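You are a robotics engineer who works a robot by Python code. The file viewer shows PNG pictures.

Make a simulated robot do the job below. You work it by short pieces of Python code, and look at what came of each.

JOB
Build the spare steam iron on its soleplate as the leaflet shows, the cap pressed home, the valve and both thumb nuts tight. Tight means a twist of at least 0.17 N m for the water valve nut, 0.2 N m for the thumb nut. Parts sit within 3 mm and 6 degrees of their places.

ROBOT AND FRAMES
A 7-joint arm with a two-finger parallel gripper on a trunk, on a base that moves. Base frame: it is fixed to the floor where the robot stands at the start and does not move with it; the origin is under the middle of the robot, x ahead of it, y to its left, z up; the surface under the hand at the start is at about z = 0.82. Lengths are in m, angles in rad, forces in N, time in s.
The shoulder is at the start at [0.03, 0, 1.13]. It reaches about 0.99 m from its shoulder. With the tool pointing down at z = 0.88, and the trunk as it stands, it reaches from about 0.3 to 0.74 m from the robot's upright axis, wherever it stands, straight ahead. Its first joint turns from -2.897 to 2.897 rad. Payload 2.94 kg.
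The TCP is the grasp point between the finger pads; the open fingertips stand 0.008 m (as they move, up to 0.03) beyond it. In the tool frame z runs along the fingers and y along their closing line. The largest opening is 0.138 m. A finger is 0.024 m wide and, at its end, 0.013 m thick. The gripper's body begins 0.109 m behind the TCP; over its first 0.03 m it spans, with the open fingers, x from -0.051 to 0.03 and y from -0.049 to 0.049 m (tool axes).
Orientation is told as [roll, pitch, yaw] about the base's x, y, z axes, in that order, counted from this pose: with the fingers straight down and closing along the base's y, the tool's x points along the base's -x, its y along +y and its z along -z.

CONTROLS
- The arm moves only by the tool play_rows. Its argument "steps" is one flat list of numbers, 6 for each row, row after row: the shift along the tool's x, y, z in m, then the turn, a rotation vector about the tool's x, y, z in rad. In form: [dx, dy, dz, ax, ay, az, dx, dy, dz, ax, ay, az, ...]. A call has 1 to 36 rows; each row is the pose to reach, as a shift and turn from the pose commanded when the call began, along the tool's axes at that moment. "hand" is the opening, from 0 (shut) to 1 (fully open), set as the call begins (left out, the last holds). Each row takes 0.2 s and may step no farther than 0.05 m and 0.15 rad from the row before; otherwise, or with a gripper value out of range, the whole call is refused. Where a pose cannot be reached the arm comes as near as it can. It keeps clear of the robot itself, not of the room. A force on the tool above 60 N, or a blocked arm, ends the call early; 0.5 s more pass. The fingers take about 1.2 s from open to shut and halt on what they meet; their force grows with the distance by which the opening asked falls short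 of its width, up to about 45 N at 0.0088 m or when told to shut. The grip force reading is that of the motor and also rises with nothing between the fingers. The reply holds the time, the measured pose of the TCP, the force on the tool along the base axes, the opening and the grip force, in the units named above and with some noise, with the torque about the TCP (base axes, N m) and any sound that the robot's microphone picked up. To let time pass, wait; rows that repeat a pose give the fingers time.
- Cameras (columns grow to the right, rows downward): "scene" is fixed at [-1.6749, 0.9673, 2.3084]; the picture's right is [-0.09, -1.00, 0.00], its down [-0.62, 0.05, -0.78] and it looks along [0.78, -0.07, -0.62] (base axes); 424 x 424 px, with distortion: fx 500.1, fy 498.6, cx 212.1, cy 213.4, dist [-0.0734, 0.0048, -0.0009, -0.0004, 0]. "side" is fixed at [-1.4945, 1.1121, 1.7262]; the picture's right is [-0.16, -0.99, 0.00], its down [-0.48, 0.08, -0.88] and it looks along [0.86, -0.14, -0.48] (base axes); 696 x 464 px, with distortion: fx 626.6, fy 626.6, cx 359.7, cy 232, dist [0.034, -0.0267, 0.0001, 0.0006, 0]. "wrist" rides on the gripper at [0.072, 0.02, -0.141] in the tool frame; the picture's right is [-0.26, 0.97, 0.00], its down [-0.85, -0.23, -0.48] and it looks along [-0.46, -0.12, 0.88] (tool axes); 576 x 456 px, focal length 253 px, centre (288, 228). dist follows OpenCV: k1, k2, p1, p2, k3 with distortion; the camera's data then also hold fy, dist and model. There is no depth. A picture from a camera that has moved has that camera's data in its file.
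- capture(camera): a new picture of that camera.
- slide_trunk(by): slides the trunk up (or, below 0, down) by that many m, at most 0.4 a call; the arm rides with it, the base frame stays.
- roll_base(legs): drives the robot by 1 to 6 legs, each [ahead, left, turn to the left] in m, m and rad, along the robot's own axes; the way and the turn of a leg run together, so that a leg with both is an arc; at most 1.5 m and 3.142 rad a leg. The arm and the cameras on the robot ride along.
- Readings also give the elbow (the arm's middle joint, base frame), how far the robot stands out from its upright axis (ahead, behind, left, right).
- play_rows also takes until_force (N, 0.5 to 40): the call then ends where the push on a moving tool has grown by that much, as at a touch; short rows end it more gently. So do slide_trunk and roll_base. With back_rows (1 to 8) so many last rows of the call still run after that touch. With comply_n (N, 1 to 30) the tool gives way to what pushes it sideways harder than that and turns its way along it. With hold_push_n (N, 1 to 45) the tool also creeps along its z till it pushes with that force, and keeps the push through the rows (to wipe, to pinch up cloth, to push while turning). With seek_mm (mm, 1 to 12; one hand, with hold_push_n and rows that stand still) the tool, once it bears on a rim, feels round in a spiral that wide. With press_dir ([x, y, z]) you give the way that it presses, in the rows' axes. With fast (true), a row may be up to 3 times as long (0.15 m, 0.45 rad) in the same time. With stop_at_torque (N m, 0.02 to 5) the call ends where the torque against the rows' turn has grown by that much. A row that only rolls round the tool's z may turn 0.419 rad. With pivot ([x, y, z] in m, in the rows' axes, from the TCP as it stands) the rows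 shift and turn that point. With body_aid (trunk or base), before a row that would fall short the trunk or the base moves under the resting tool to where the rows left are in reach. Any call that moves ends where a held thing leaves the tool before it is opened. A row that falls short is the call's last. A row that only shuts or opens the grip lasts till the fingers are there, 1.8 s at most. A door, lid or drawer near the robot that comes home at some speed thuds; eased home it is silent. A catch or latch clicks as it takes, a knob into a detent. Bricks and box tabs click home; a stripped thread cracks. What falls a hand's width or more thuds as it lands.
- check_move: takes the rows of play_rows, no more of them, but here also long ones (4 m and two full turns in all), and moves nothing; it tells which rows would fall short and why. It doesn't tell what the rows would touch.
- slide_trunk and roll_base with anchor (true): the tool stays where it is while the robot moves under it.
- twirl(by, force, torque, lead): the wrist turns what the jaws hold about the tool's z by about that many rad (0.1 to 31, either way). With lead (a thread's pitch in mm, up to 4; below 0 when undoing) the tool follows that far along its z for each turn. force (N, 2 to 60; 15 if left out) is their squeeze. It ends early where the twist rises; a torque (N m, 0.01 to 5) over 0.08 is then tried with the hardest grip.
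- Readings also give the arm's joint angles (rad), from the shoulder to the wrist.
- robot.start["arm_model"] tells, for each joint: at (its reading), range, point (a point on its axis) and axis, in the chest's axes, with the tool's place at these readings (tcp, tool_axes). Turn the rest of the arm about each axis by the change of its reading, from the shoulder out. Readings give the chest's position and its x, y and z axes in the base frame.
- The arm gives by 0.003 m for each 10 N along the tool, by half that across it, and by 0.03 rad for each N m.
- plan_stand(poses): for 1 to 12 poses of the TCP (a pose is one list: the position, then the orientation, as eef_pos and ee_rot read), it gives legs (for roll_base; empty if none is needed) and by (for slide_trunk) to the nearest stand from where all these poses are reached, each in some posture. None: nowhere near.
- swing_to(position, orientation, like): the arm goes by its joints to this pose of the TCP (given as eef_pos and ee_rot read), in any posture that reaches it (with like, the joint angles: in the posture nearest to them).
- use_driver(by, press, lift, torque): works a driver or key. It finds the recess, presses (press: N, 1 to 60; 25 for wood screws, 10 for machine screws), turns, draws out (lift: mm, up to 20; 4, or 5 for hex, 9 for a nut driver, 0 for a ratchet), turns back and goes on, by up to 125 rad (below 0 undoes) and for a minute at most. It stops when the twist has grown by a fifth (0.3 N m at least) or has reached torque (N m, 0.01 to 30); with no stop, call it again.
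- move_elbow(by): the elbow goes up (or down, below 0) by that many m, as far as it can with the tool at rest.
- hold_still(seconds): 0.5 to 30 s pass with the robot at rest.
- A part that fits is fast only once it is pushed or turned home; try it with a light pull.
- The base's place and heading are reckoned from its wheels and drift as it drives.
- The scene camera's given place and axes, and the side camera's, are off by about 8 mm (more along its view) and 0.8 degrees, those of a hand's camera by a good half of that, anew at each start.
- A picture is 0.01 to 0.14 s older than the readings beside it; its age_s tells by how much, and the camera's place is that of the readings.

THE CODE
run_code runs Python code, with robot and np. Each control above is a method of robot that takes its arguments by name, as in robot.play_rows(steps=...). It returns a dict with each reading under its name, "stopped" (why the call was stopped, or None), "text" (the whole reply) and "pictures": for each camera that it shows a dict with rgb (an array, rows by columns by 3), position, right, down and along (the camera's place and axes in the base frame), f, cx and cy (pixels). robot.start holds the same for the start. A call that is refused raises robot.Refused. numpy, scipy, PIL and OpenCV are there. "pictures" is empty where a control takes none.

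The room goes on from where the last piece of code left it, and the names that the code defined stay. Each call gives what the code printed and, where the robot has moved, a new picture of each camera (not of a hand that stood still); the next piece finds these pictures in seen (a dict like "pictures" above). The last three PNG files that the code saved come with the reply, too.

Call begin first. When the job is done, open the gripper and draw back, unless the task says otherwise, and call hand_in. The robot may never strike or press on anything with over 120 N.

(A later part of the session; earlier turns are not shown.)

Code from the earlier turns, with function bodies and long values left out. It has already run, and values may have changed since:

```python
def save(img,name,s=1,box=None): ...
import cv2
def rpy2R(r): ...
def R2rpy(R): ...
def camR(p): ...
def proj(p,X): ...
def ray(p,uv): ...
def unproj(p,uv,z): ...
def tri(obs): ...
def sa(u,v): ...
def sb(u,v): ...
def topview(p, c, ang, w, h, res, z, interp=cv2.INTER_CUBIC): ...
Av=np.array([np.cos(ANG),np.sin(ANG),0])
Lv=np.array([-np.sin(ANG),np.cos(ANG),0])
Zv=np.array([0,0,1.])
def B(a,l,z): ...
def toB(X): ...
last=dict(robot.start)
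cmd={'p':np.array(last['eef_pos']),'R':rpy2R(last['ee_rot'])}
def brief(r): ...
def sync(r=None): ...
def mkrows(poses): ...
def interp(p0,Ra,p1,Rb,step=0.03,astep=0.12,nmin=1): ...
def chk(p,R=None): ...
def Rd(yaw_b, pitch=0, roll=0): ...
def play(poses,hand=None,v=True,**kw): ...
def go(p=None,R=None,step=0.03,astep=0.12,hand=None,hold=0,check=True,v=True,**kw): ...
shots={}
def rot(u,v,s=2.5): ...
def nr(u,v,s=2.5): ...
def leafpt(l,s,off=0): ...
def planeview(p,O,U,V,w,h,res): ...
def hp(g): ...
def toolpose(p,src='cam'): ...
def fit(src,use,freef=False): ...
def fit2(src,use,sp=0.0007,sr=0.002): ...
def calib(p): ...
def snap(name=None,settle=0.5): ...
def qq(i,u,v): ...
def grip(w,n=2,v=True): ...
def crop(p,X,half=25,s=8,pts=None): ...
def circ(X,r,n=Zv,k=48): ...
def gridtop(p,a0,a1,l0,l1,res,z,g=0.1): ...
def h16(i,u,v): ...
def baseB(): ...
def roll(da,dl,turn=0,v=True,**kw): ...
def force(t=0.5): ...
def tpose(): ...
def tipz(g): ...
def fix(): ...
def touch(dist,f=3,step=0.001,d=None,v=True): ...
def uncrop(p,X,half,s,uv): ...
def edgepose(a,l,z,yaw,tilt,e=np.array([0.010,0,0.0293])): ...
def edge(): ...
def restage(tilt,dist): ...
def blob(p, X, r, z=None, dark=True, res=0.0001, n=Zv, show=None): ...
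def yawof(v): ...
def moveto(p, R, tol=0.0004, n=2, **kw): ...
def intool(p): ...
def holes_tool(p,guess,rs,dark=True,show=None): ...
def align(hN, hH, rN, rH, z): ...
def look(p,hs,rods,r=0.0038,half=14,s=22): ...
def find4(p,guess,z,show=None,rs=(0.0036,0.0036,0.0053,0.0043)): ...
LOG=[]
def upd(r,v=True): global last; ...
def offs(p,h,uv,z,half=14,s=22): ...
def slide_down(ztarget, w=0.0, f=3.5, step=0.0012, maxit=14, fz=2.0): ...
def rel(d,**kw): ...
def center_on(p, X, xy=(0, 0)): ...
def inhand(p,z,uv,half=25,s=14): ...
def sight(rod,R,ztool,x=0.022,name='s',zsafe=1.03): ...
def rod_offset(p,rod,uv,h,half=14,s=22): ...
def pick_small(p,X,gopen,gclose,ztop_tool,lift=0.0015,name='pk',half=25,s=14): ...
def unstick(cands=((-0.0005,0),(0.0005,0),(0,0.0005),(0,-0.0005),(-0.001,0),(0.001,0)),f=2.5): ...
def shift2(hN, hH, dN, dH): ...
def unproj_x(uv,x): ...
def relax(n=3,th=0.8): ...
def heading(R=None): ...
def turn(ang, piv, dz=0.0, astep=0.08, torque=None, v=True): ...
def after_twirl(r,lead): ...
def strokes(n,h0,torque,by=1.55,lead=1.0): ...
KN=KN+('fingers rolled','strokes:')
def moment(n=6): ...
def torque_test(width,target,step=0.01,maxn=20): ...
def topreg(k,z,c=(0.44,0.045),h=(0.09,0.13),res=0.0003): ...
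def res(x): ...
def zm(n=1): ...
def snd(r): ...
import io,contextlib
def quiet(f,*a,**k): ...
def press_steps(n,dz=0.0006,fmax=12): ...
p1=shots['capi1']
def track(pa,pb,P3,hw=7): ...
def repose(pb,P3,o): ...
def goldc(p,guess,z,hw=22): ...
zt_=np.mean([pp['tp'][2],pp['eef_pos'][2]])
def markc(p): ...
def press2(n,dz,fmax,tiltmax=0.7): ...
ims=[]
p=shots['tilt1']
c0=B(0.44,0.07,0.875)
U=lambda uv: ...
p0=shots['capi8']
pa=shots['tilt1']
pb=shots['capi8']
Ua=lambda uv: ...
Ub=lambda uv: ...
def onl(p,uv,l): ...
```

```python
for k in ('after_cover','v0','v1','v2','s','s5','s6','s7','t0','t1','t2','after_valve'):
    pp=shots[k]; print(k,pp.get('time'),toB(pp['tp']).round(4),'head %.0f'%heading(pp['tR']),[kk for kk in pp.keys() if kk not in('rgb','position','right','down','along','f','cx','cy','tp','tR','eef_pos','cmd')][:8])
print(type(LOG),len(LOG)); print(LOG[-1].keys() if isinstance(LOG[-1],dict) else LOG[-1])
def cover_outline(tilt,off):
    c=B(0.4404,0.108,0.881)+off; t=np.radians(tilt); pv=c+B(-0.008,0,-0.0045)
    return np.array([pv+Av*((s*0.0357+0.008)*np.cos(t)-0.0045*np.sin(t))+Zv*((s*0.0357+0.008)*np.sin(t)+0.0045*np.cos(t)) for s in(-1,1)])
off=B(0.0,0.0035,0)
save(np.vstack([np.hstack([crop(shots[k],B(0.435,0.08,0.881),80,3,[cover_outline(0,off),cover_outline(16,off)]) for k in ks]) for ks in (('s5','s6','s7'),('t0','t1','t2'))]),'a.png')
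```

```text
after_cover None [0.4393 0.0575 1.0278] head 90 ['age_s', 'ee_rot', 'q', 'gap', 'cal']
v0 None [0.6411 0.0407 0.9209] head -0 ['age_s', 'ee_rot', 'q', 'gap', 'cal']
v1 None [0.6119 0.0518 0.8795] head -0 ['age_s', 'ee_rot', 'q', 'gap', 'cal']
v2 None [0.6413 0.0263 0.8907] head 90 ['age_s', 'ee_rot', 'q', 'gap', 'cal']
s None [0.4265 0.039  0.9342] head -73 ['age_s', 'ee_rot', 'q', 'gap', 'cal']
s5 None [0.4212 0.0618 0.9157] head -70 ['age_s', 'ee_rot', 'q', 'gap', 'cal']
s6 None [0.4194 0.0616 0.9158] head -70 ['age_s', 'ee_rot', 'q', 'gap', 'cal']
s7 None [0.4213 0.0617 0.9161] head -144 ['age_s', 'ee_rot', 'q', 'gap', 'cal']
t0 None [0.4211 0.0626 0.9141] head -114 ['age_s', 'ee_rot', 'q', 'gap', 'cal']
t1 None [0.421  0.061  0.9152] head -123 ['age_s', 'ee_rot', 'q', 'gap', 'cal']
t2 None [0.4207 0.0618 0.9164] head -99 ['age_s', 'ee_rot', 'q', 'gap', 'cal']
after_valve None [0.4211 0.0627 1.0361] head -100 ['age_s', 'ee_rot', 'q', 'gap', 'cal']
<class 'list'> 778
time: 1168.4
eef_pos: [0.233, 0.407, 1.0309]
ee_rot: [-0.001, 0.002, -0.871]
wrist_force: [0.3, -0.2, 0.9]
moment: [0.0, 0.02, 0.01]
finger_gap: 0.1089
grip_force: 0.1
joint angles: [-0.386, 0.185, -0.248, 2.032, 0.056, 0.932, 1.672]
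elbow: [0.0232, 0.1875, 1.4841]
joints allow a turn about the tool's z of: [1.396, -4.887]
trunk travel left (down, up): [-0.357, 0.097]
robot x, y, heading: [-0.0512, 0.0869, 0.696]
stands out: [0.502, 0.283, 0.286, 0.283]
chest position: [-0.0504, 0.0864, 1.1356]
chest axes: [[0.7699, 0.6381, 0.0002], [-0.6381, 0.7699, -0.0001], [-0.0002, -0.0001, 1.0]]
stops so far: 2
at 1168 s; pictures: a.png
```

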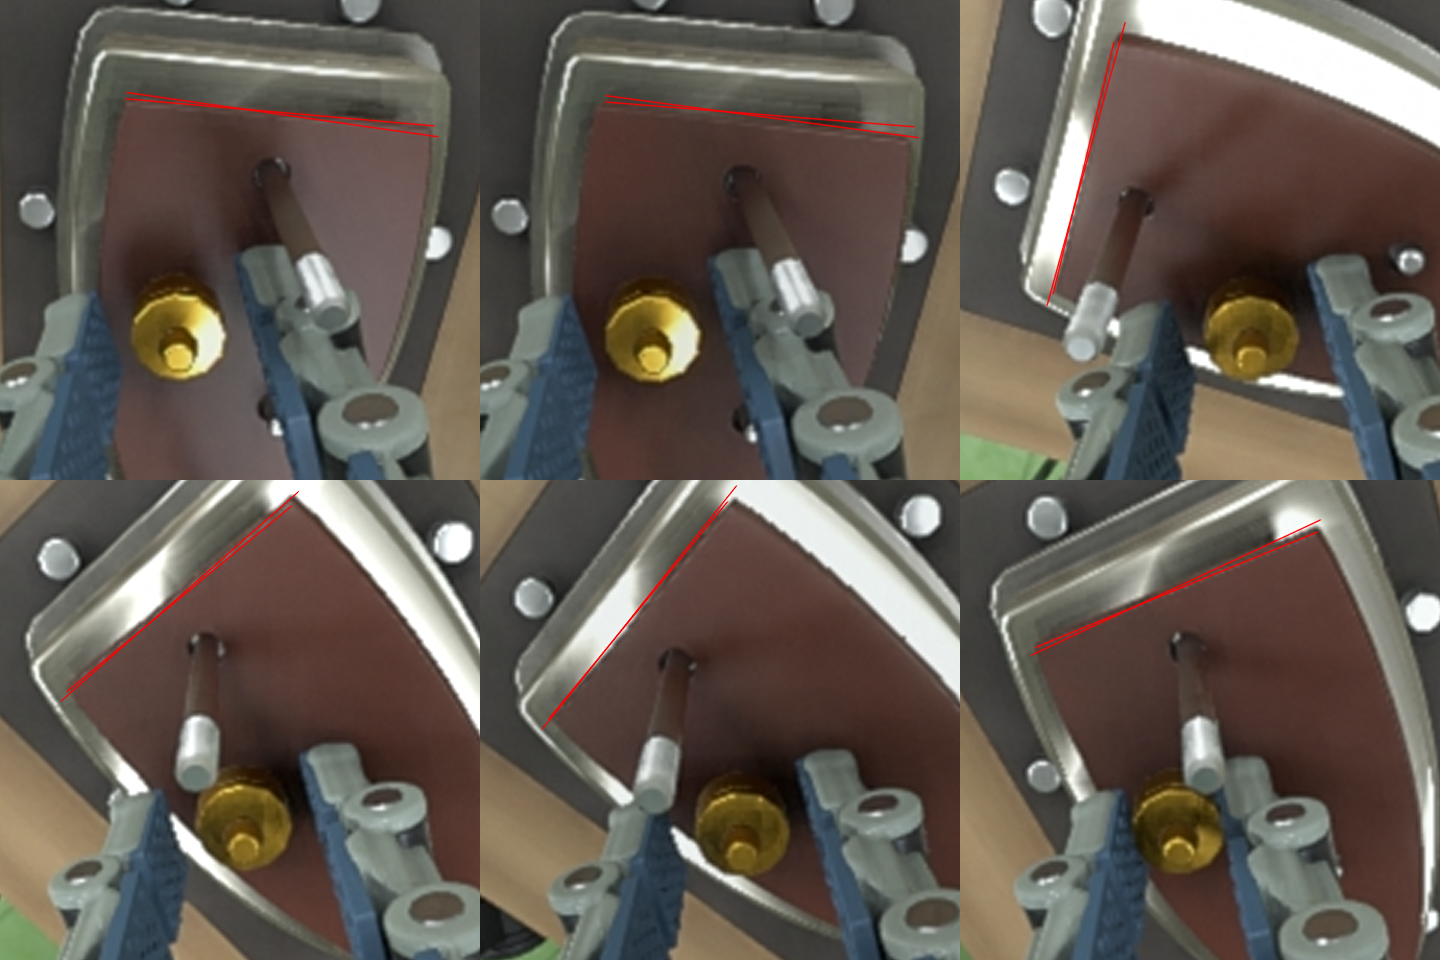

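```python
import re
def pl(t):
    d={}
    for l in t.split('\n'):
        if ': ' in l: k,v=l.split(': ',1); d[k]=v
    return d
for i,t in enumerate(LOG):
    d=pl(t); tt=float(d.get('time',0))
    if 770<tt<968:
        e=np.array(eval(d['eef_pos'])); b=toB(e)
        if abs(b[0]-0.421)<0.004 and abs(b[1]-0.0617)<0.004 and b[2]<0.95:
            ex=[l for l in t.split('\n') if not l.startswith(KN) and 'stops so far' not in l]
            if ex or i%3==0: print(tt,'z',b[2],'yaw %.0f'%(np.degrees(eval(d['ee_rot'])[2])-40),'F',d['wrist_force'],'M',d['moment'],'gap',d['finger_gap'],d['grip_force'],[x[:110] for x in ex])
```

```text
770.3 z 0.9163 yaw -70 F [-0.3, -0.1, -0.3] M [0.04, -0.03, 0.03] gap 0.0338 0.1 []
777.5 z 0.9151 yaw -159 F [1.0, 0.3, -0.3] M [-0.02, 0.04, -0.01] gap 0.0338 0.1 []
787.4 z 0.9175 yaw -159 F [0.7, 0.0, 0.3] M [-0.01, -0.04, -0.03] gap 0.0338 0.0 []
797.0 z 0.9175 yaw -159 F [0.0, 0.3, 0.4] M [0.01, 0.02, -0.01] gap 0.0338 0.1 []
806.6 z 0.916 yaw -159 F [-0.1, 0.0, -0.7] M [0.0, -0.01, -0.03] gap 0.0338 0.0 []
816.6 z 0.9152 yaw -159 F [-0.3, -0.7, -0.3] M [0.01, -0.03, 0.02] gap 0.0341 0.1 []
826.4 z 0.9145 yaw -159 F [1.4, -1.2, -0.5] M [-0.01, -0.02, 0.0] gap 0.0341 0.2 []
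836.4 z 0.9144 yaw -159 F [0.0, -0.7, 0.3] M [0.06, -0.02, 0.02] gap 0.0344 0.0 []
846.4 z 0.9135 yaw -159 F [0.0, 0.5, -0.7] M [0.01, 0.01, 0.01] gap 0.0344 0.0 []
856.6 z 0.9156 yaw -159 F [0.6, 0.0, -0.4] M [0.0, 0.0, -0.01] gap 0.0344 0.0 []
866.3 z 0.9152 yaw -159 F [-0.2, 0.4, 0.6] M [0.0, -0.01, -0.02] gap 0.0344 0.1 []
883.0 z 0.9155 yaw -144 F [0.2, 0.3, 1.0] M [0.01, 0.03, 0.02] gap 0.0344 0.0 ['stopped: the twist at the wrist rose to the torque asked for']
885.4 z 0.9154 yaw -114 F [-0.2, -1.0, 1.7] M [0.02, -0.03, -0.04] gap 0.0344 0.1 []
886.9 z 0.9154 yaw -114 F [-0.7, -0.9, 2.6] M [-0.01, -0.04, 0.0] gap 0.0344 0.0 []
888.4 z 0.9153 yaw -114 F [-0.1, -0.6, 3.2] M [0.02, -0.07, 0.01] gap 0.0344 0.1 []
890.7 z 0.9143 yaw -114 F [1.7, -0.1, 0.1] M [-0.02, -0.03, 0.0] gap 0.0227 44.6 []
891.9 z 0.9143 yaw -114 F [1.1, 0.9, -1.1] M [0.02, -0.02, 0.01] gap 0.0227 44.7 []
893.5 z 0.9143 yaw -114 F [1.2, 0.6, -0.2] M [0.02, -0.04, 0.01] gap 0.0227 44.7 []
894.8 z 0.9143 yaw -114 F [0.8, 0.3, 1.1] M [-0.01, -0.03, 0.03] gap 0.0227 44.8 []
896.3 z 0.9143 yaw -114 F [0.4, 0.4, 1.4] M [0.05, -0.05, -0.01] gap 0.0227 44.8 []
897.6 z 0.9143 yaw -115 F [0.5, -0.1, 0.5] M [0.01, 0.0, 0.05] gap 0.0227 44.9 []
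899.1 z 0.9143 yaw -115 F [0.2, -0.4, -0.1] M [-0.02, -0.01, 0.03] gap 0.0227 44.7 []
901.1 z 0.9143 yaw -116 F [-0.7, 0.4, -3.5] M [0.0, 0.01, 0.03] gap 0.0227 44.8 []
902.5 z 0.9143 yaw -116 F [-0.5, -0.3, -3.7] M [0.03, 0.01, 0.1] gap 0.0227 45.1 []
904.0 z 0.9143 yaw -116 F [-0.1, -0.4, -3.7] M [0.0, -0.01, 0.0] gap 0.0227 44.7 []
905.5 z 0.9143 yaw -116 F [1.7, -0.6, -3.5] M [-0.01, 0.02, 0.06] gap 0.0227 45.0 []
907.0 z 0.9143 yaw -116 F [2.7, -1.2, -2.7] M [-0.05, -0.07, 0.03] gap 0.0227 45.3 []
908.5 z 0.9143 yaw -117 F [0.3, -2.9, -3.1] M [0.01, -0.07, 0.03] gap 0.0227 44.2 []
910.0 z 0.9143 yaw -117 F [0.6, -2.4, -3.1] M [0.02, -0.06, 0.04] gap 0.0227 44.2 []
911.5 z 0.9143 yaw -117 F [0.2, -2.1, -2.7] M [-0.03, -0.12, 0.02] gap 0.0227 45.0 []
913.0 z 0.9143 yaw -118 F [-0.3, 0.5, -3.2] M [0.01, -0.04, 0.02] gap 0.0227 44.9 []
914.5 z 0.9143 yaw -118 F [-1.1, -0.3, -3.0] M [0.02, 0.0, -0.02] gap 0.0227 44.3 []
915.9 z 0.9143 yaw -118 F [-1.1, 0.2, -3.4] M [0.0, 0.0, 0.04] gap 0.0227 45.1 []
917.3 z 0.9143 yaw -118 F [-0.7, 0.5, -2.6] M [0.01, 0.02, 0.12] gap 0.0227 44.8 []
918.8 z 0.9143 yaw -119 F [-1.3, 0.6, -3.3] M [0.0, 0.02, 0.0] gap 0.0227 44.5 []
920.2 z 0.9143 yaw -119 F [-0.2, -0.7, -3.9] M [0.0, -0.03, 0.09] gap 0.0227 44.4 []
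921.8 z 0.9143 yaw -119 F [-0.9, -0.6, -3.2] M [0.0, -0.02, 0.03] gap 0.0227 44.6 []
923.1 z 0.9143 yaw -119 F [-1.2, -0.5, -3.1] M [0.01, 0.03, 0.21] gap 0.0227 44.6 []
924.5 z 0.9143 yaw -120 F [-1.2, -0.6, -3.2] M [-0.04, -0.01, 0.2] gap 0.0227 44.7 []
926.0 z 0.9143 yaw -120 F [-1.5, -0.2, -3.3] M [0.0, -0.03, 0.16] gap 0.0227 45.0 []
927.5 z 0.9143 yaw -121 F [-1.2, 0.0, 0.4] M [-0.01, -0.03, 0.21] gap 0.0227 44.7 []
929.0 z 0.9143 yaw -121 F [-0.5, -0.7, 0.3] M [0.03, -0.02, 0.15] gap 0.0227 45.0 []
930.4 z 0.9143 yaw -121 F [2.4, 0.0, -1.8] M [-0.02, -0.05, 0.2] gap 0.0227 44.5 []
931.7 z 0.9143 yaw -121 F [0.5, -0.9, -2.3] M [0.0, 0.0, 0.2] gap 0.0227 45.0 []
933.2 z 0.9143 yaw -121 F [-1.0, -0.7, 0.2] M [0.03, -0.03, 0.21] gap 0.0227 44.8 []
934.7 z 0.9143 yaw -122 F [-0.1, -0.4, -3.2] M [0.03, -0.04, 0.18] gap 0.0227 45.1 []
936.2 z 0.9143 yaw -122 F [-0.1, -0.1, -3.1] M [0.0, -0.04, 0.11] gap 0.0227 44.7 []
937.6 z 0.9143 yaw -122 F [-1.1, -0.6, -2.5] M [-0.04, -0.01, 0.18] gap 0.0227 44.9 []
938.9 z 0.9143 yaw -122 F [-1.9, -0.4, -3.2] M [-0.02, 0.01, 0.18] gap 0.0227 44.5 []
940.4 z 0.9143 yaw -123 F [-0.6, 0.3, -2.5] M [-0.02, -0.02, 0.15] gap 0.0227 44.9 []
941.7 z 0.9143 yaw -123 F [-3.0, -0.7, -2.7] M [0.02, 0.01, 0.2] gap 0.0227 44.9 []
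943.2 z 0.9143 yaw -123 F [-2.3, 0.4, -2.4] M [0.01, -0.02, 0.17] gap 0.0227 44.3 []
946.6 z 0.9159 yaw -94 F [-0.2, -0.2, 0.9] M [0.02, -0.02, -0.01] gap 0.0336 0.1 []
948.1 z 0.916 yaw -94 F [0.1, 0.9, -0.2] M [0.01, 0.0, 0.02] gap 0.0336 0.2 []
949.6 z 0.916 yaw -94 F [-0.3, -0.5, -1.1] M [0.0, 0.01, 0.0] gap 0.0336 0.1 []
951.8 z 0.9159 yaw -93 F [1.5, 0.0, 0.2] M [0.01, -0.08, 0.01] gap 0.0228 45.3 []
953.4 z 0.9159 yaw -93 F [-0.9, -0.2, 0.6] M [0.02, -0.04, 0.08] gap 0.0228 45.0 []
954.9 z 0.9159 yaw -95 F [-0.3, -0.3, -0.2] M [0.0, -0.01, 0.12] gap 0.0228 44.8 []
956.4 z 0.9159 yaw -95 F [0.2, -0.6, -0.1] M [-0.03, -0.01, 0.03] gap 0.0228 45.1 []
957.9 z 0.9159 yaw -97 F [-1.0, -2.3, 2.2] M [-0.03, -0.01, 0.26] gap 0.0228 45.0 []
959.4 z 0.9159 yaw -97 F [-1.0, -1.6, 2.9] M [-0.03, 0.03, 0.21] gap 0.0228 44.9 []
960.9 z 0.9159 yaw -99 F [-1.9, -1.8, -0.1] M [-0.04, 0.0, 0.34] gap 0.0223 44.6 []
962.4 z 0.9159 yaw -99 F [-2.6, -2.5, 0.6] M [-0.04, 0.04, 0.35] gap 0.0223 44.6 []
963.9 z 0.9159 yaw -99 F [-1.4, -1.4, 0.1] M [0.02, 0.06, 0.29] gap 0.0223 44.9 []
965.5 z 0.9159 yaw -99 F [-1.3, -0.5, 0.9] M [-0.02, 0.04, 0.24] gap 0.0223 44.3 []
at 1168 s; pictures: none, as the robot has not moved
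```

```python
Xg=B(0.641,0.045,0.835)
for k in('v0','v1','v2'):
    c,n=goldc(shots[k],Xg,0,35); print(k,c,n,toB(unproj(shots[k],c,0.833)))
cs={k:unproj(shots[k],goldc(shots[k],Xg,0,35)[0],0.833) for k in('v0','v1','v2')}
save(np.hstack([crop(shots[k],cs[k],24,10) for k in('v0','v1','v2')]),'a.png')
r=go(B(0.42,0.12,1.01),Rd(-60,50),step=0.015,v=False); p=quiet(snap,'tilt2')
save(crop(p,B(0.43,0.06,0.882),45,12),'b.png'); print(toB(p['position']))
```

```text
v0 [277.25   192.3776] 421.86 [0.6419 0.0281 0.833 ]
v1 [262.9371 197.3217] 350.5 [0.6453 0.0304 0.833 ]
v2 [290.4954 203.6689] 478.34 [0.6415 0.0291 0.833 ]
   ! 1170.6 stops so far: 2
[0.3548 0.2698 1.042 ]
at 1171 s; pictures: scene, wrist, side, a.png, b.png
```

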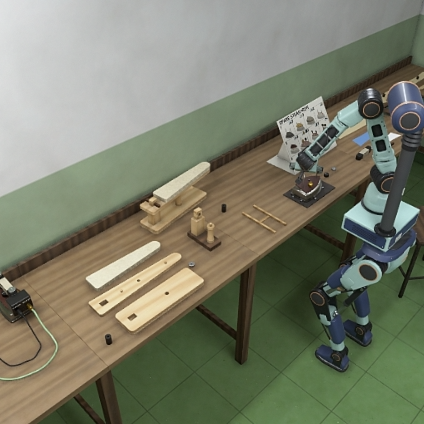

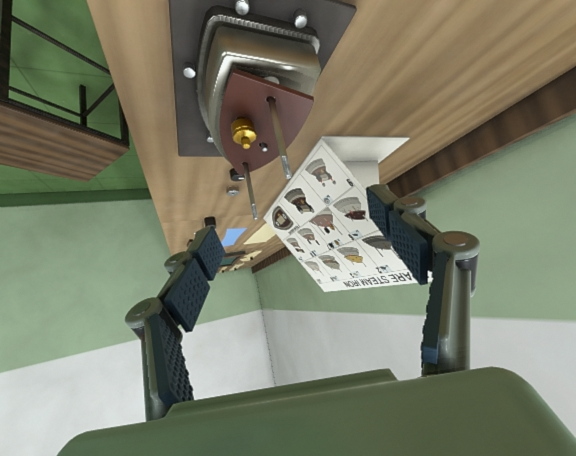

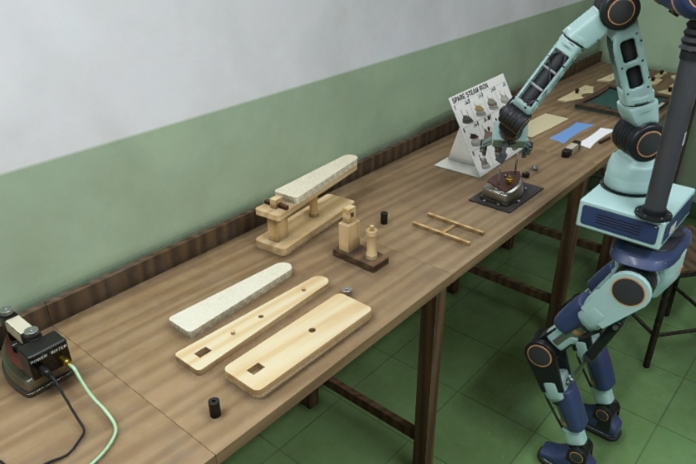

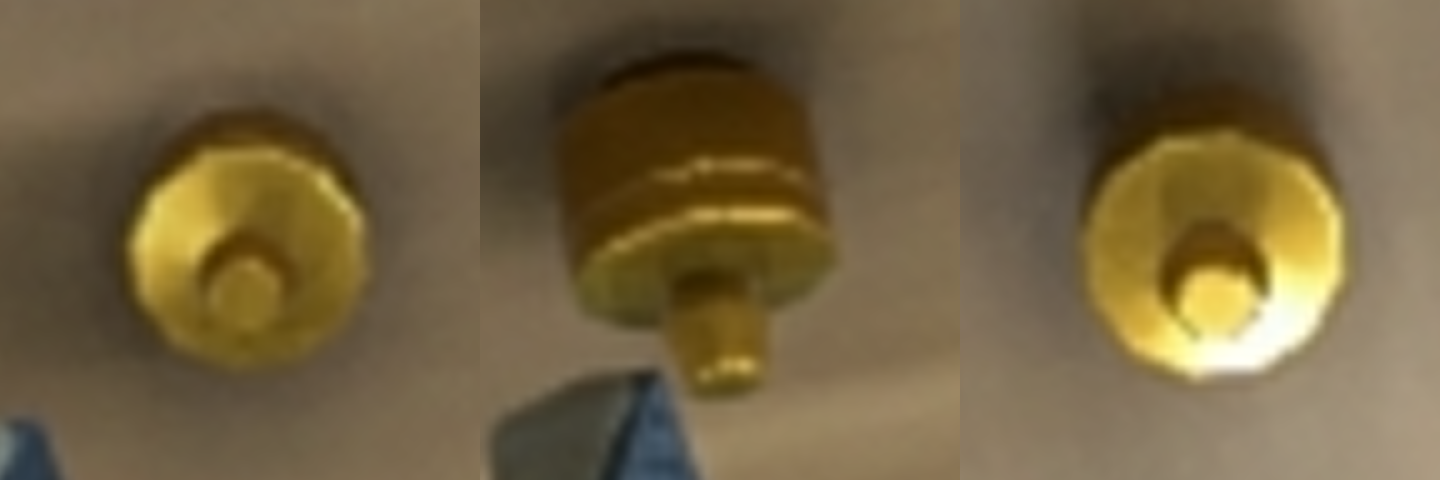

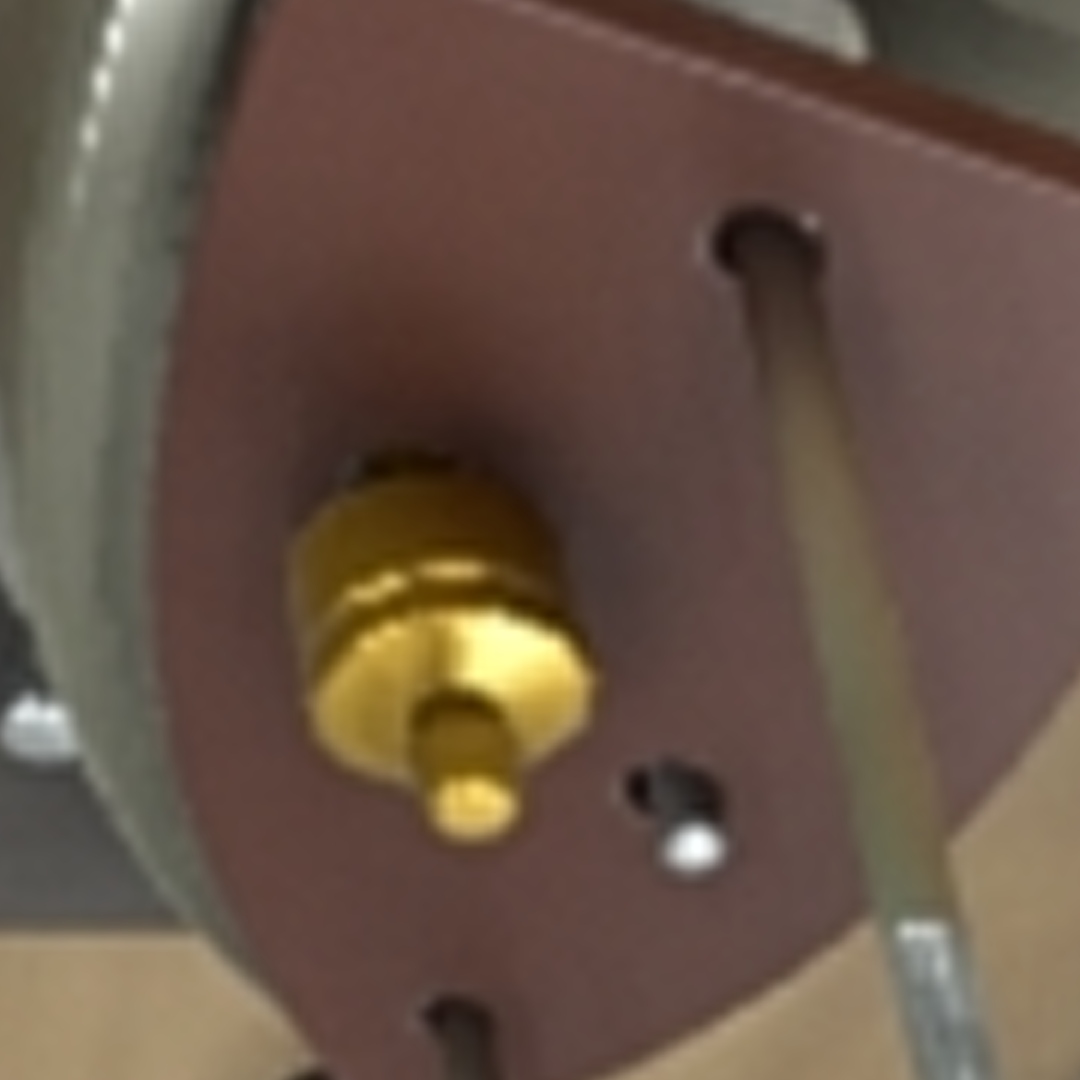

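```python
Uv=lambda k,uv:uncrop(shots[k],cs[k],24,10,uv)
X,e=tri([(shots['v0'],Uv('v0',(246,294))),(shots['v1'],Uv('v1',(728-480,378))),(shots['v2'],Uv('v2',(1217-960,300)))]); print('nipple on table',toB(X),e)
X2,e=tri([(shots['v0'],Uv('v0',(249,260))),(shots['v1'],Uv('v1',(705-480,270))),(shots['v2'],Uv('v2',(1216-960,254)))]); print('top',toB(X2),e)
ax=X2.copy()
def rings(ax,z0,spec): return [circ(np.array([ax[0],ax[1],z0+h]),r) for h,r in spec]
spec=[(0,0.008),(0.004,0.0114),(X2[2]-0.82,0.0114),(X[2]-0.82,0.003)]
im1=crop(shots['v1'],cs['v1'],24,14,rings(ax,0.82,spec))
pc_=shots['tilt2']; N,e=tri([(pc_,uncrop(pc_,B(0.43,0.06,0.882),45,12,(474,808))),(pa,Ua((490,817))),(pb,Ub((357,818)))]); print('nipple now',toB(N),e)
z0=N[2]-(X[2]-0.82); print('valve bottom now',z0)
save(np.hstack([im1,crop(pc_,N-0.013*Zv,24,14,rings(N,z0,spec))]),'a.png')
```

```text
nipple on table [0.6413 0.029  0.8463] [array([ 0.5, -0.3]), array([-0.7,  0.2]), array([-0.3,  0.2])]
top [0.6413 0.0289 0.8366] [array([ 0.3, -0.6]), array([-0.4,  0.3]), array([-0.5,  0.1])]
nipple now [0.4207 0.0588 0.9059] [array([ 0.2, -0.2]), array([-0.4,  0.4]), array([ 0.7, -0.1])]
valve bottom now 0.8796597525576186
at 1171 s; pictures: a.png
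```

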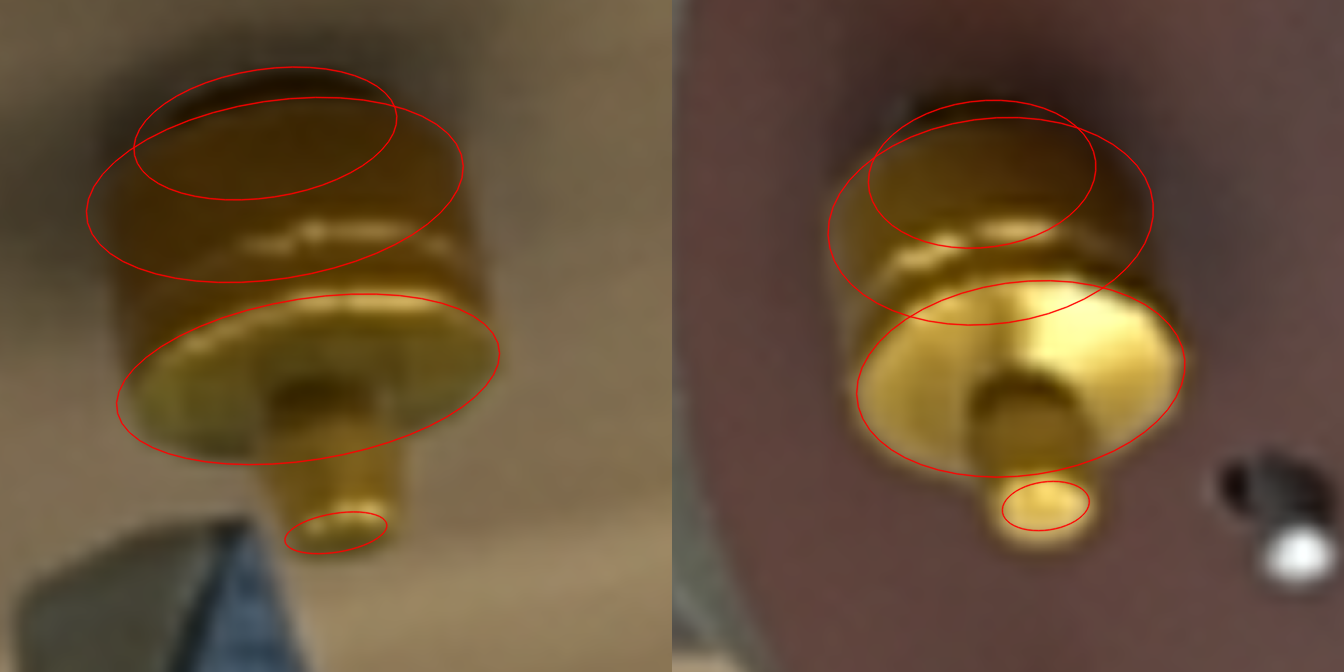

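```python
quiet(go,B(0.42,0.10,1.04),Rd(-60),step=0.015,v=False); quiet(grip,0.034,n=2)
vN=B(0.4207,0.0588,0.9059)
r=quiet(go,B(0.4207,0.0588,1.04),Rd(25),v=False); print(r['stopped'],r['joint angles'])
r=quiet(go,B(0.4207,0.0588,0.935),Rd(25),step=0.012,v=False,until_force=6); print(r['stopped'])
p=quiet(snap,'vl0'); save(crop(p,vN,25,14,[vN,circ(vN-0.0097*Zv,0.0114)]),'a.png')
```

```text
None [-0.159, 0.12, -0.278, 2.08, 0.042, 0.951, -0.586]
None
at 1182 s; pictures: scene, wrist, side, a.png
```

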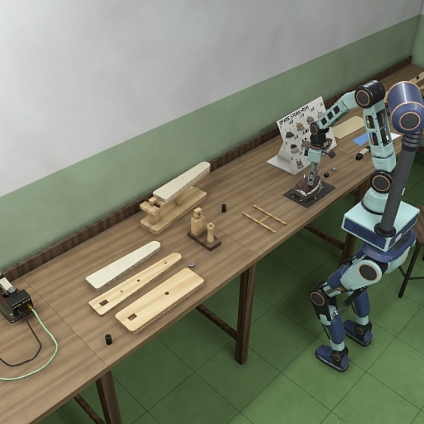

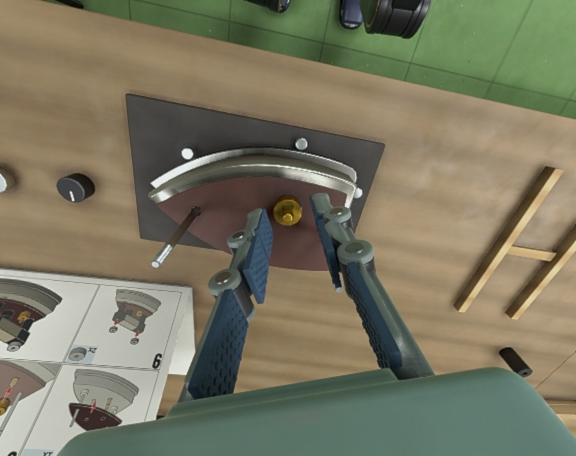

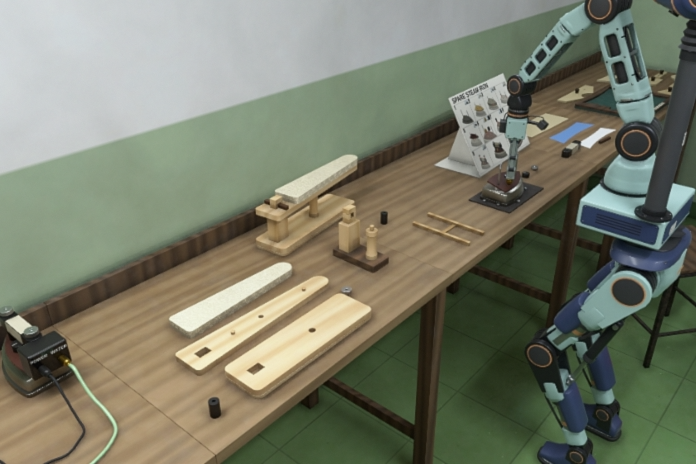

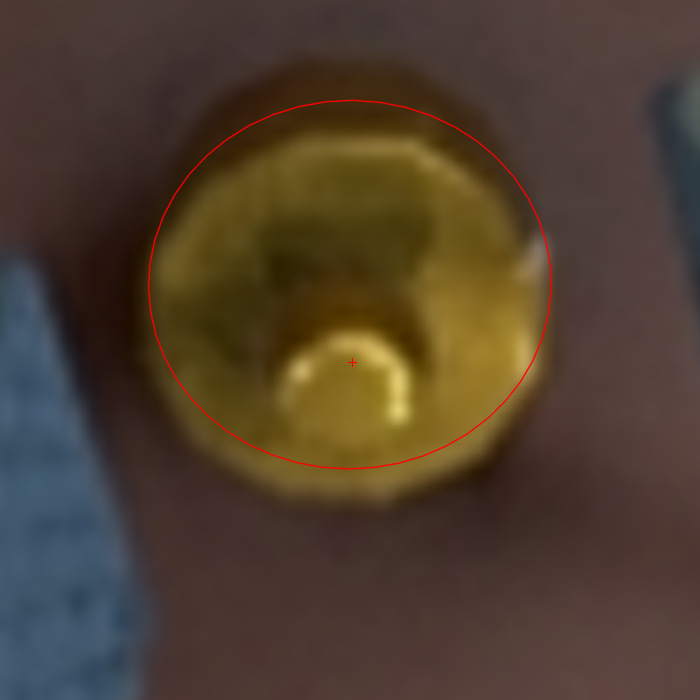

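```python
X=unproj(p,uncrop(p,vN,25,14,(345,395)),vN[2]); d=center_on(p,X); print(toB(X),d); quiet(rel,d)
zt_=np.mean([p['tp'][2],p['eef_pos'][2]]); r=quiet(touch,zt_-0.9178,f=4,step=0.002); print(r['stopped'],quiet(zm))
def undo_stroke(ang=np.radians(82),w=0.0227,wo=0.034):
    quiet(grip,w-0.012,n=3); F=quiet(relax,2,1.2); g=last['finger_gap']
    r=quiet(turn,-ang,(0,0),dz=-0.001*ang/(2*np.pi),astep=0.06); print('undo',r['stopped'],'gap',g,r['finger_gap'],'F',r['wrist_force'],'M',r['moment'],[x for x in snd(r) if 'stops so far' not in x])
    quiet(grip,wo,n=2); quiet(turn,ang,(0,0),astep=0.15)
p0=quiet(snap,'vu0'); undo_stroke(); p1=quiet(snap,'vu1')
save(np.hstack([crop(pp,B(0.43,0.05,0.881),90,4) for pp in(p0,p1)]),'a.png')
```

```text
[0.4227 0.0588 0.9059] [0.0036 0.0002 0.    ]
Traceback (most recent call last):
  File "code128", line 2, in <module>
    zt_=np.mean([p['tp'][2],p['eef_pos'][2]]); r=quiet(touch,zt_-0.9178,f=4,step=0.002); print(r['stopped'],quiet(zm))
                                                 ~~~~~^^^^^^^^^^^^^^^^^^^^^^^^^^^^^^^^^
TypeError: quiet() got multiple values for argument 'f'
at 1183 s; pictures: scene, wrist, side
```

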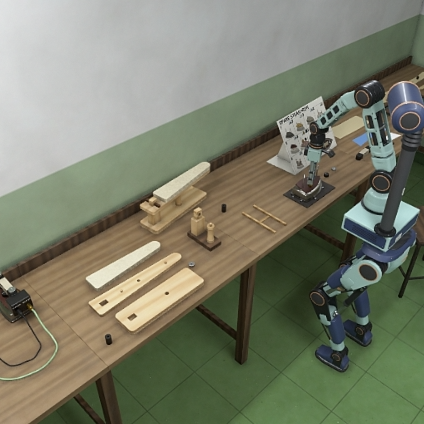

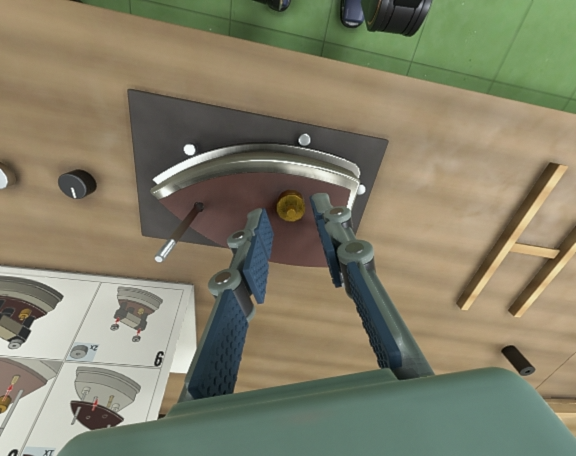

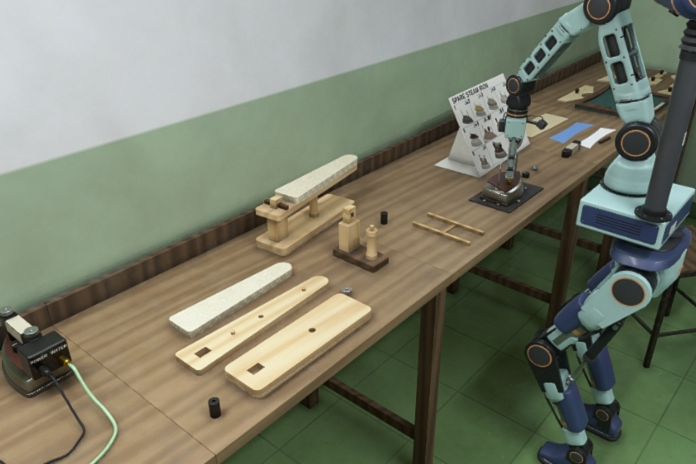

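```python
def quiet(fn,/,*a,**k):
    with contextlib.redirect_stdout(io.StringIO()): return fn(*a,**k)
z,F,M=quiet(zm); r=quiet(touch,z-0.9178,f=4,step=0.002); print(r['stopped'],quiet(zm))
p=quiet(snap,'vu0'); zt_=np.mean([p['tp'][2],p['eef_pos'][2]]); c=np.array([0,0,zt_-vN[2]]); print(c,toB(p['tp']))
save(crop(intool(p),c,25,14,[c,circ(c+0.0097*Zv,0.0114)]),'a.png')
```

```text
None (np.float64(0.9197601039117003), array([ 0.09,  0.08, -0.25]), array([0.02, 0.01, 0.  ]))
[0.     0.     0.0139] [0.4233 0.0555 0.9197]
at 1186 s; pictures: scene, wrist, side, a.png
```

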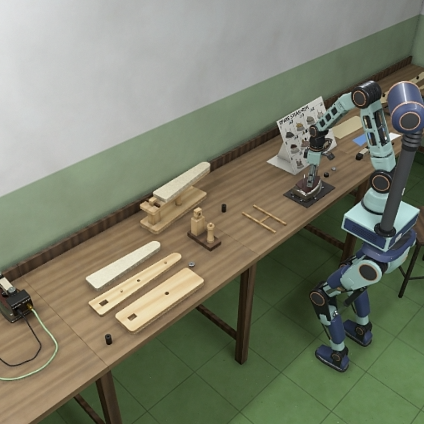

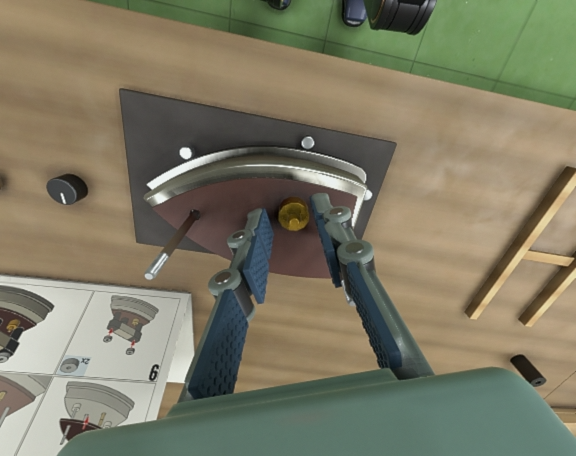

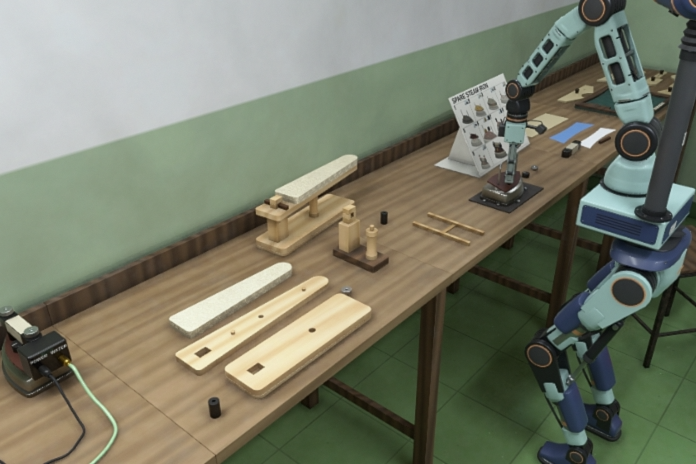

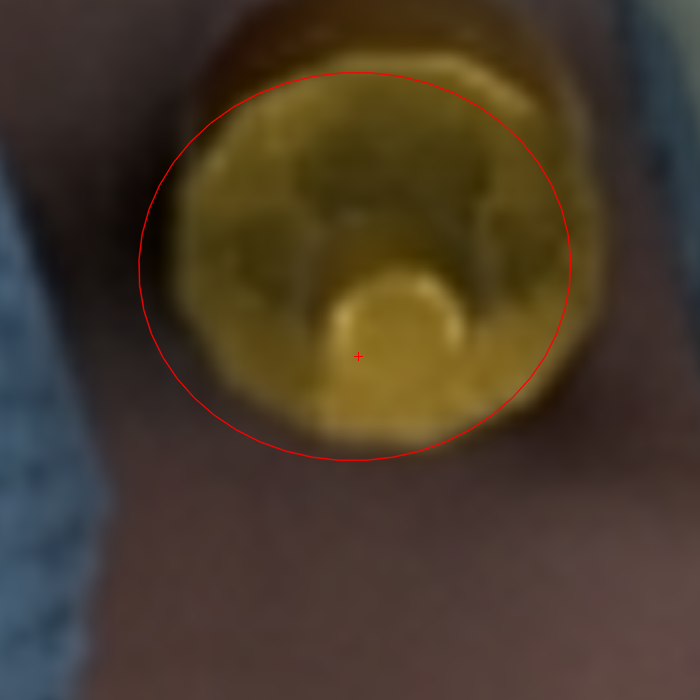

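```python
Xt=unproj(intool(p),uncrop(intool(p),c,25,14,(397,337)),c[2]); print(Xt); d=cmd['R']@np.array([Xt[0],Xt[1],0]); d[2]=-0.0015; quiet(rel,d)
def undo_stroke(ang=np.radians(82),w=0.0227,wo=0.034):
    quiet(grip,w-0.012,n=3); F=quiet(relax,2,1.2); g=last['finger_gap']
    r=quiet(turn,-ang,(0,0),dz=-0.001*ang/(2*np.pi),astep=0.06); print('undo',r['stopped'],'gap',g,r['finger_gap'],'F',F,r['wrist_force'],'M',r['moment'],'z',r['eef_pos'][2],[x for x in snd(r) if 'stops so far' not in x])
    quiet(grip,wo,n=2); quiet(turn,ang,(0,0),astep=0.15)
p0=quiet(snap,'vu0'); undo_stroke(); p1=quiet(snap,'vu1')
save(np.hstack([crop(pp,B(0.43,0.05,0.881),90,4) for pp in(p0,p1)]),'a.png')
```

```text
[0.0005 0.0022 0.0139]
undo None gap 0.023 0.023 F [-0.23  0.23 -0.18] [-3.1, -3.6, 0.5] M [0.06, -0.11, -0.03] z 0.9191 []
at 1199 s; pictures: scene, wrist, side, a.png
```

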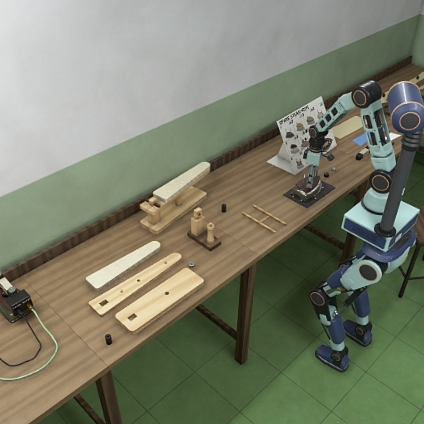

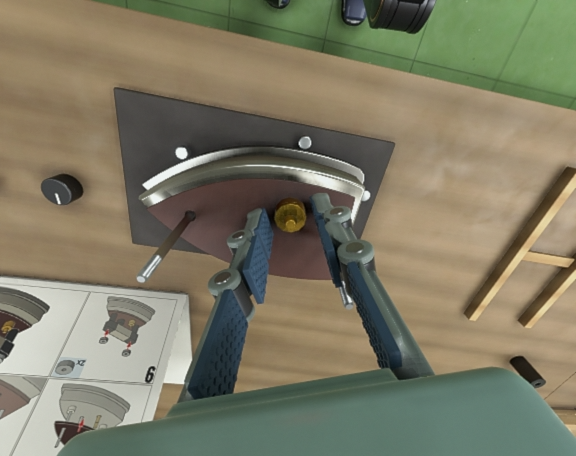

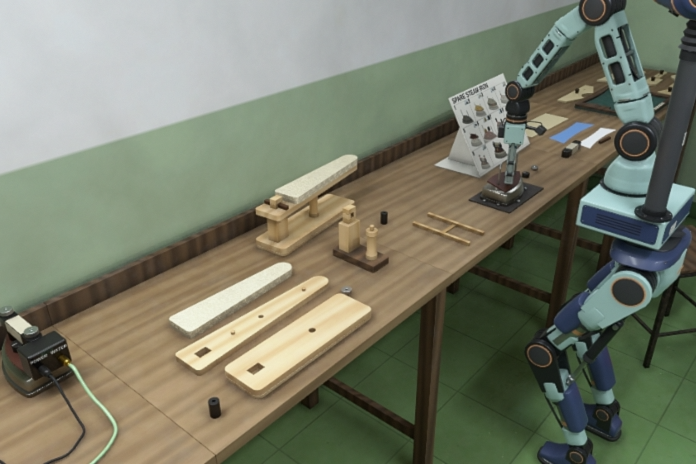

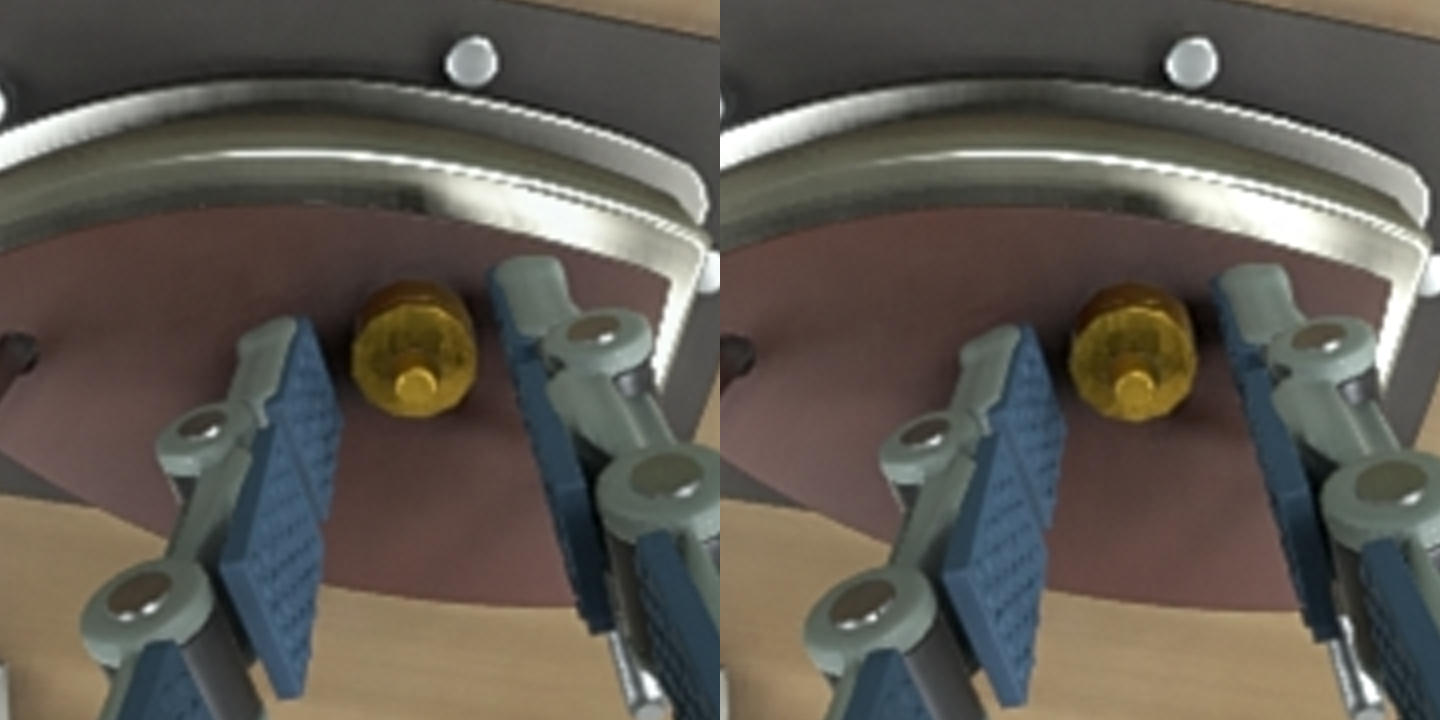

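```python
def covw(p):
    # cover edges along the image column through the bench line l=0.085, mapped on z=0.881
    im=gridtop(p,0.38,0.51,0.0,0.12,0.0005,0.881,None).astype(float)
    return im
ps=[]
for k in range(3):
    undo_stroke(); ps.append(quiet(snap,'vu%d'%(k+2)))
save(np.hstack([gridtop(pp,0.385,0.505,0.0,0.125,0.0004,0.881,0.02) for pp in [p0]+ps]),'a.png')
```

```text
undo None gap 0.0228 0.0228 F [-0.03 -0.01  0.21] [-4.2, -1.5, -2.1] M [0.08, 0.0, -0.08] z 0.9188 []
undo None gap 0.0228 0.0228 F [ 2.43 -1.17 -0.05] [-3.4, 0.0, -0.7] M [0.02, 0.18, 0.0] z 0.9176 []
undo None gap 0.023 0.023 F [ 1.99 -0.8  -0.1 ] [-4.4, 0.1, 1.0] M [0.08, 0.14, 0.0] z 0.918 []
at 1235 s; pictures: scene, wrist, side, a.png
```

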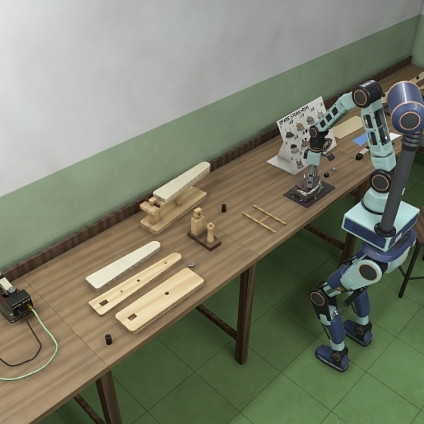

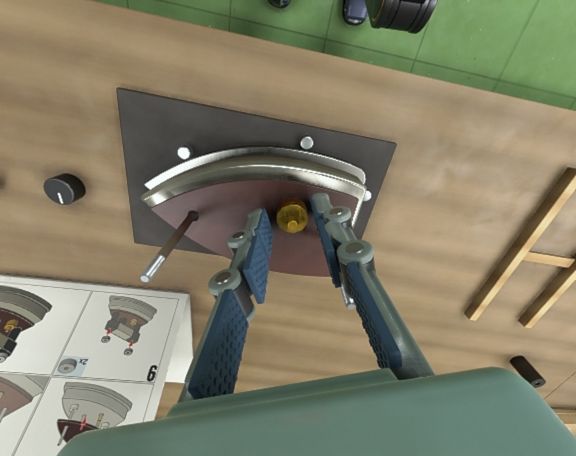

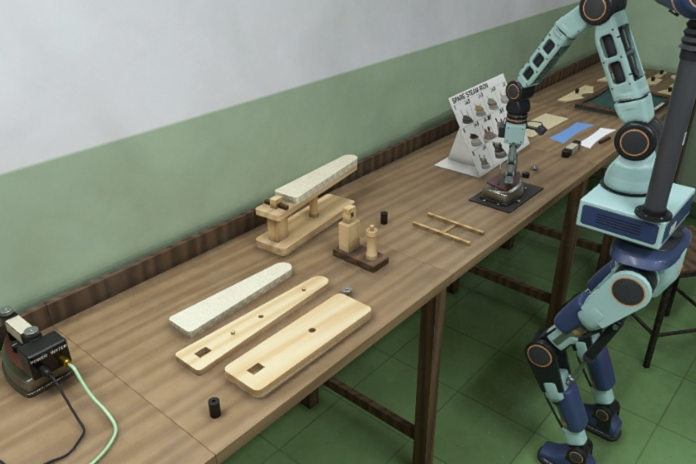

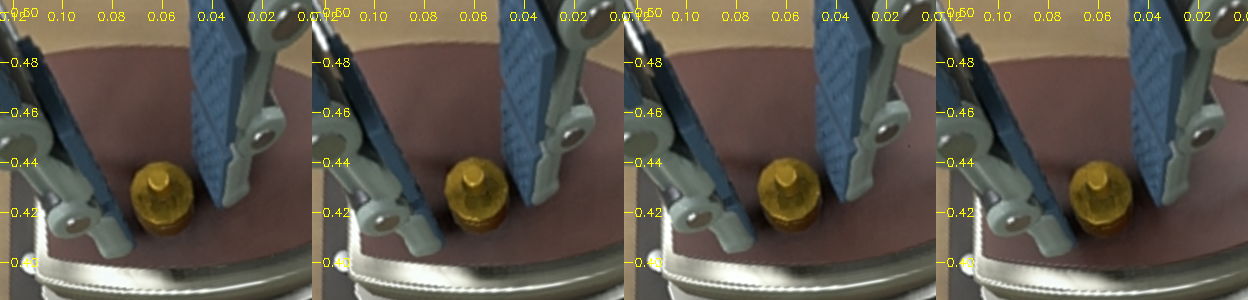

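```python
def covwidth(p,l=0.066):
    im=gridtop(p,0.385,0.505,l-0.003,l+0.003,0.0002,0.881,None).astype(float).mean(1); a=0.505-np.arange(len(im))*0.0002
    red=(im[:,0]-im[:,1])/(im[:,0]+1); gb=(im[:,1]-im[:,2])/(im[:,0]+1)
    g=im[:,1]
    from scipy.ndimage import gaussian_filter1d as gf
    dg=gf(g,4,order=1)
    far=np.where((a>0.468)&(a<0.495))[0]; near=np.where((a>0.392)&(a<0.408))[0]
    dr=gf(red,4,order=1)
    af=a[far[np.argmin(dg[far])]]; an=a[near[np.argmin(dr[near])]]
    return af,an,af-an
for k in('vu0','vu1','vu2','vu3','vu4'): print(k,np.round(covwidth(shots[k]),4))
ps=[]
for k in range(4):
    undo_stroke(); ps.append(quiet(snap,'vu%d'%(k+5))); print(np.round(covwidth(ps[-1]),4))
save(np.hstack([gridtop(pp,0.385,0.505,0.0,0.125,0.0004,0.881,0.02) for pp in ps]),'a.png')
```

```text
vu0 [0.487 0.398 0.089]
vu1 [0.4876 0.3986 0.089 ]
vu2 [0.4884 0.399  0.0894]
vu3 [0.4866 0.3992 0.0874]
vu4 [0.4828 0.3976 0.0852]
undo None gap 0.0226 0.0226 F [-0.36  0.05 -0.25] [-4.9, -0.8, 0.7] M [0.05, 0.15, -0.02] z 0.9182 []
[0.4818 0.3988 0.083 ]
undo None gap 0.023 0.023 F [-0.73  0.22  0.17] [-4.7, -1.0, 3.3] M [0.0, 0.13, -0.03] z 0.9198 []
[0.4818 0.3996 0.0822]
undo None gap 0.0228 0.0228 F [ 0.52 -0.19  0.16] [-4.0, -3.2, 0.6] M [0.04, -0.03, -0.01] z 0.9185 []
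[0.4812 0.399  0.0822]
undo None gap 0.0229 0.0229 F [-0.74  0.56 -0.16] [-3.3, 0.6, 3.2] M [0.02, -0.01, -0.06] z 0.9201 []
[0.4802 0.3982 0.082 ]
at 1280 s; pictures: scene, wrist, side, a.png
```

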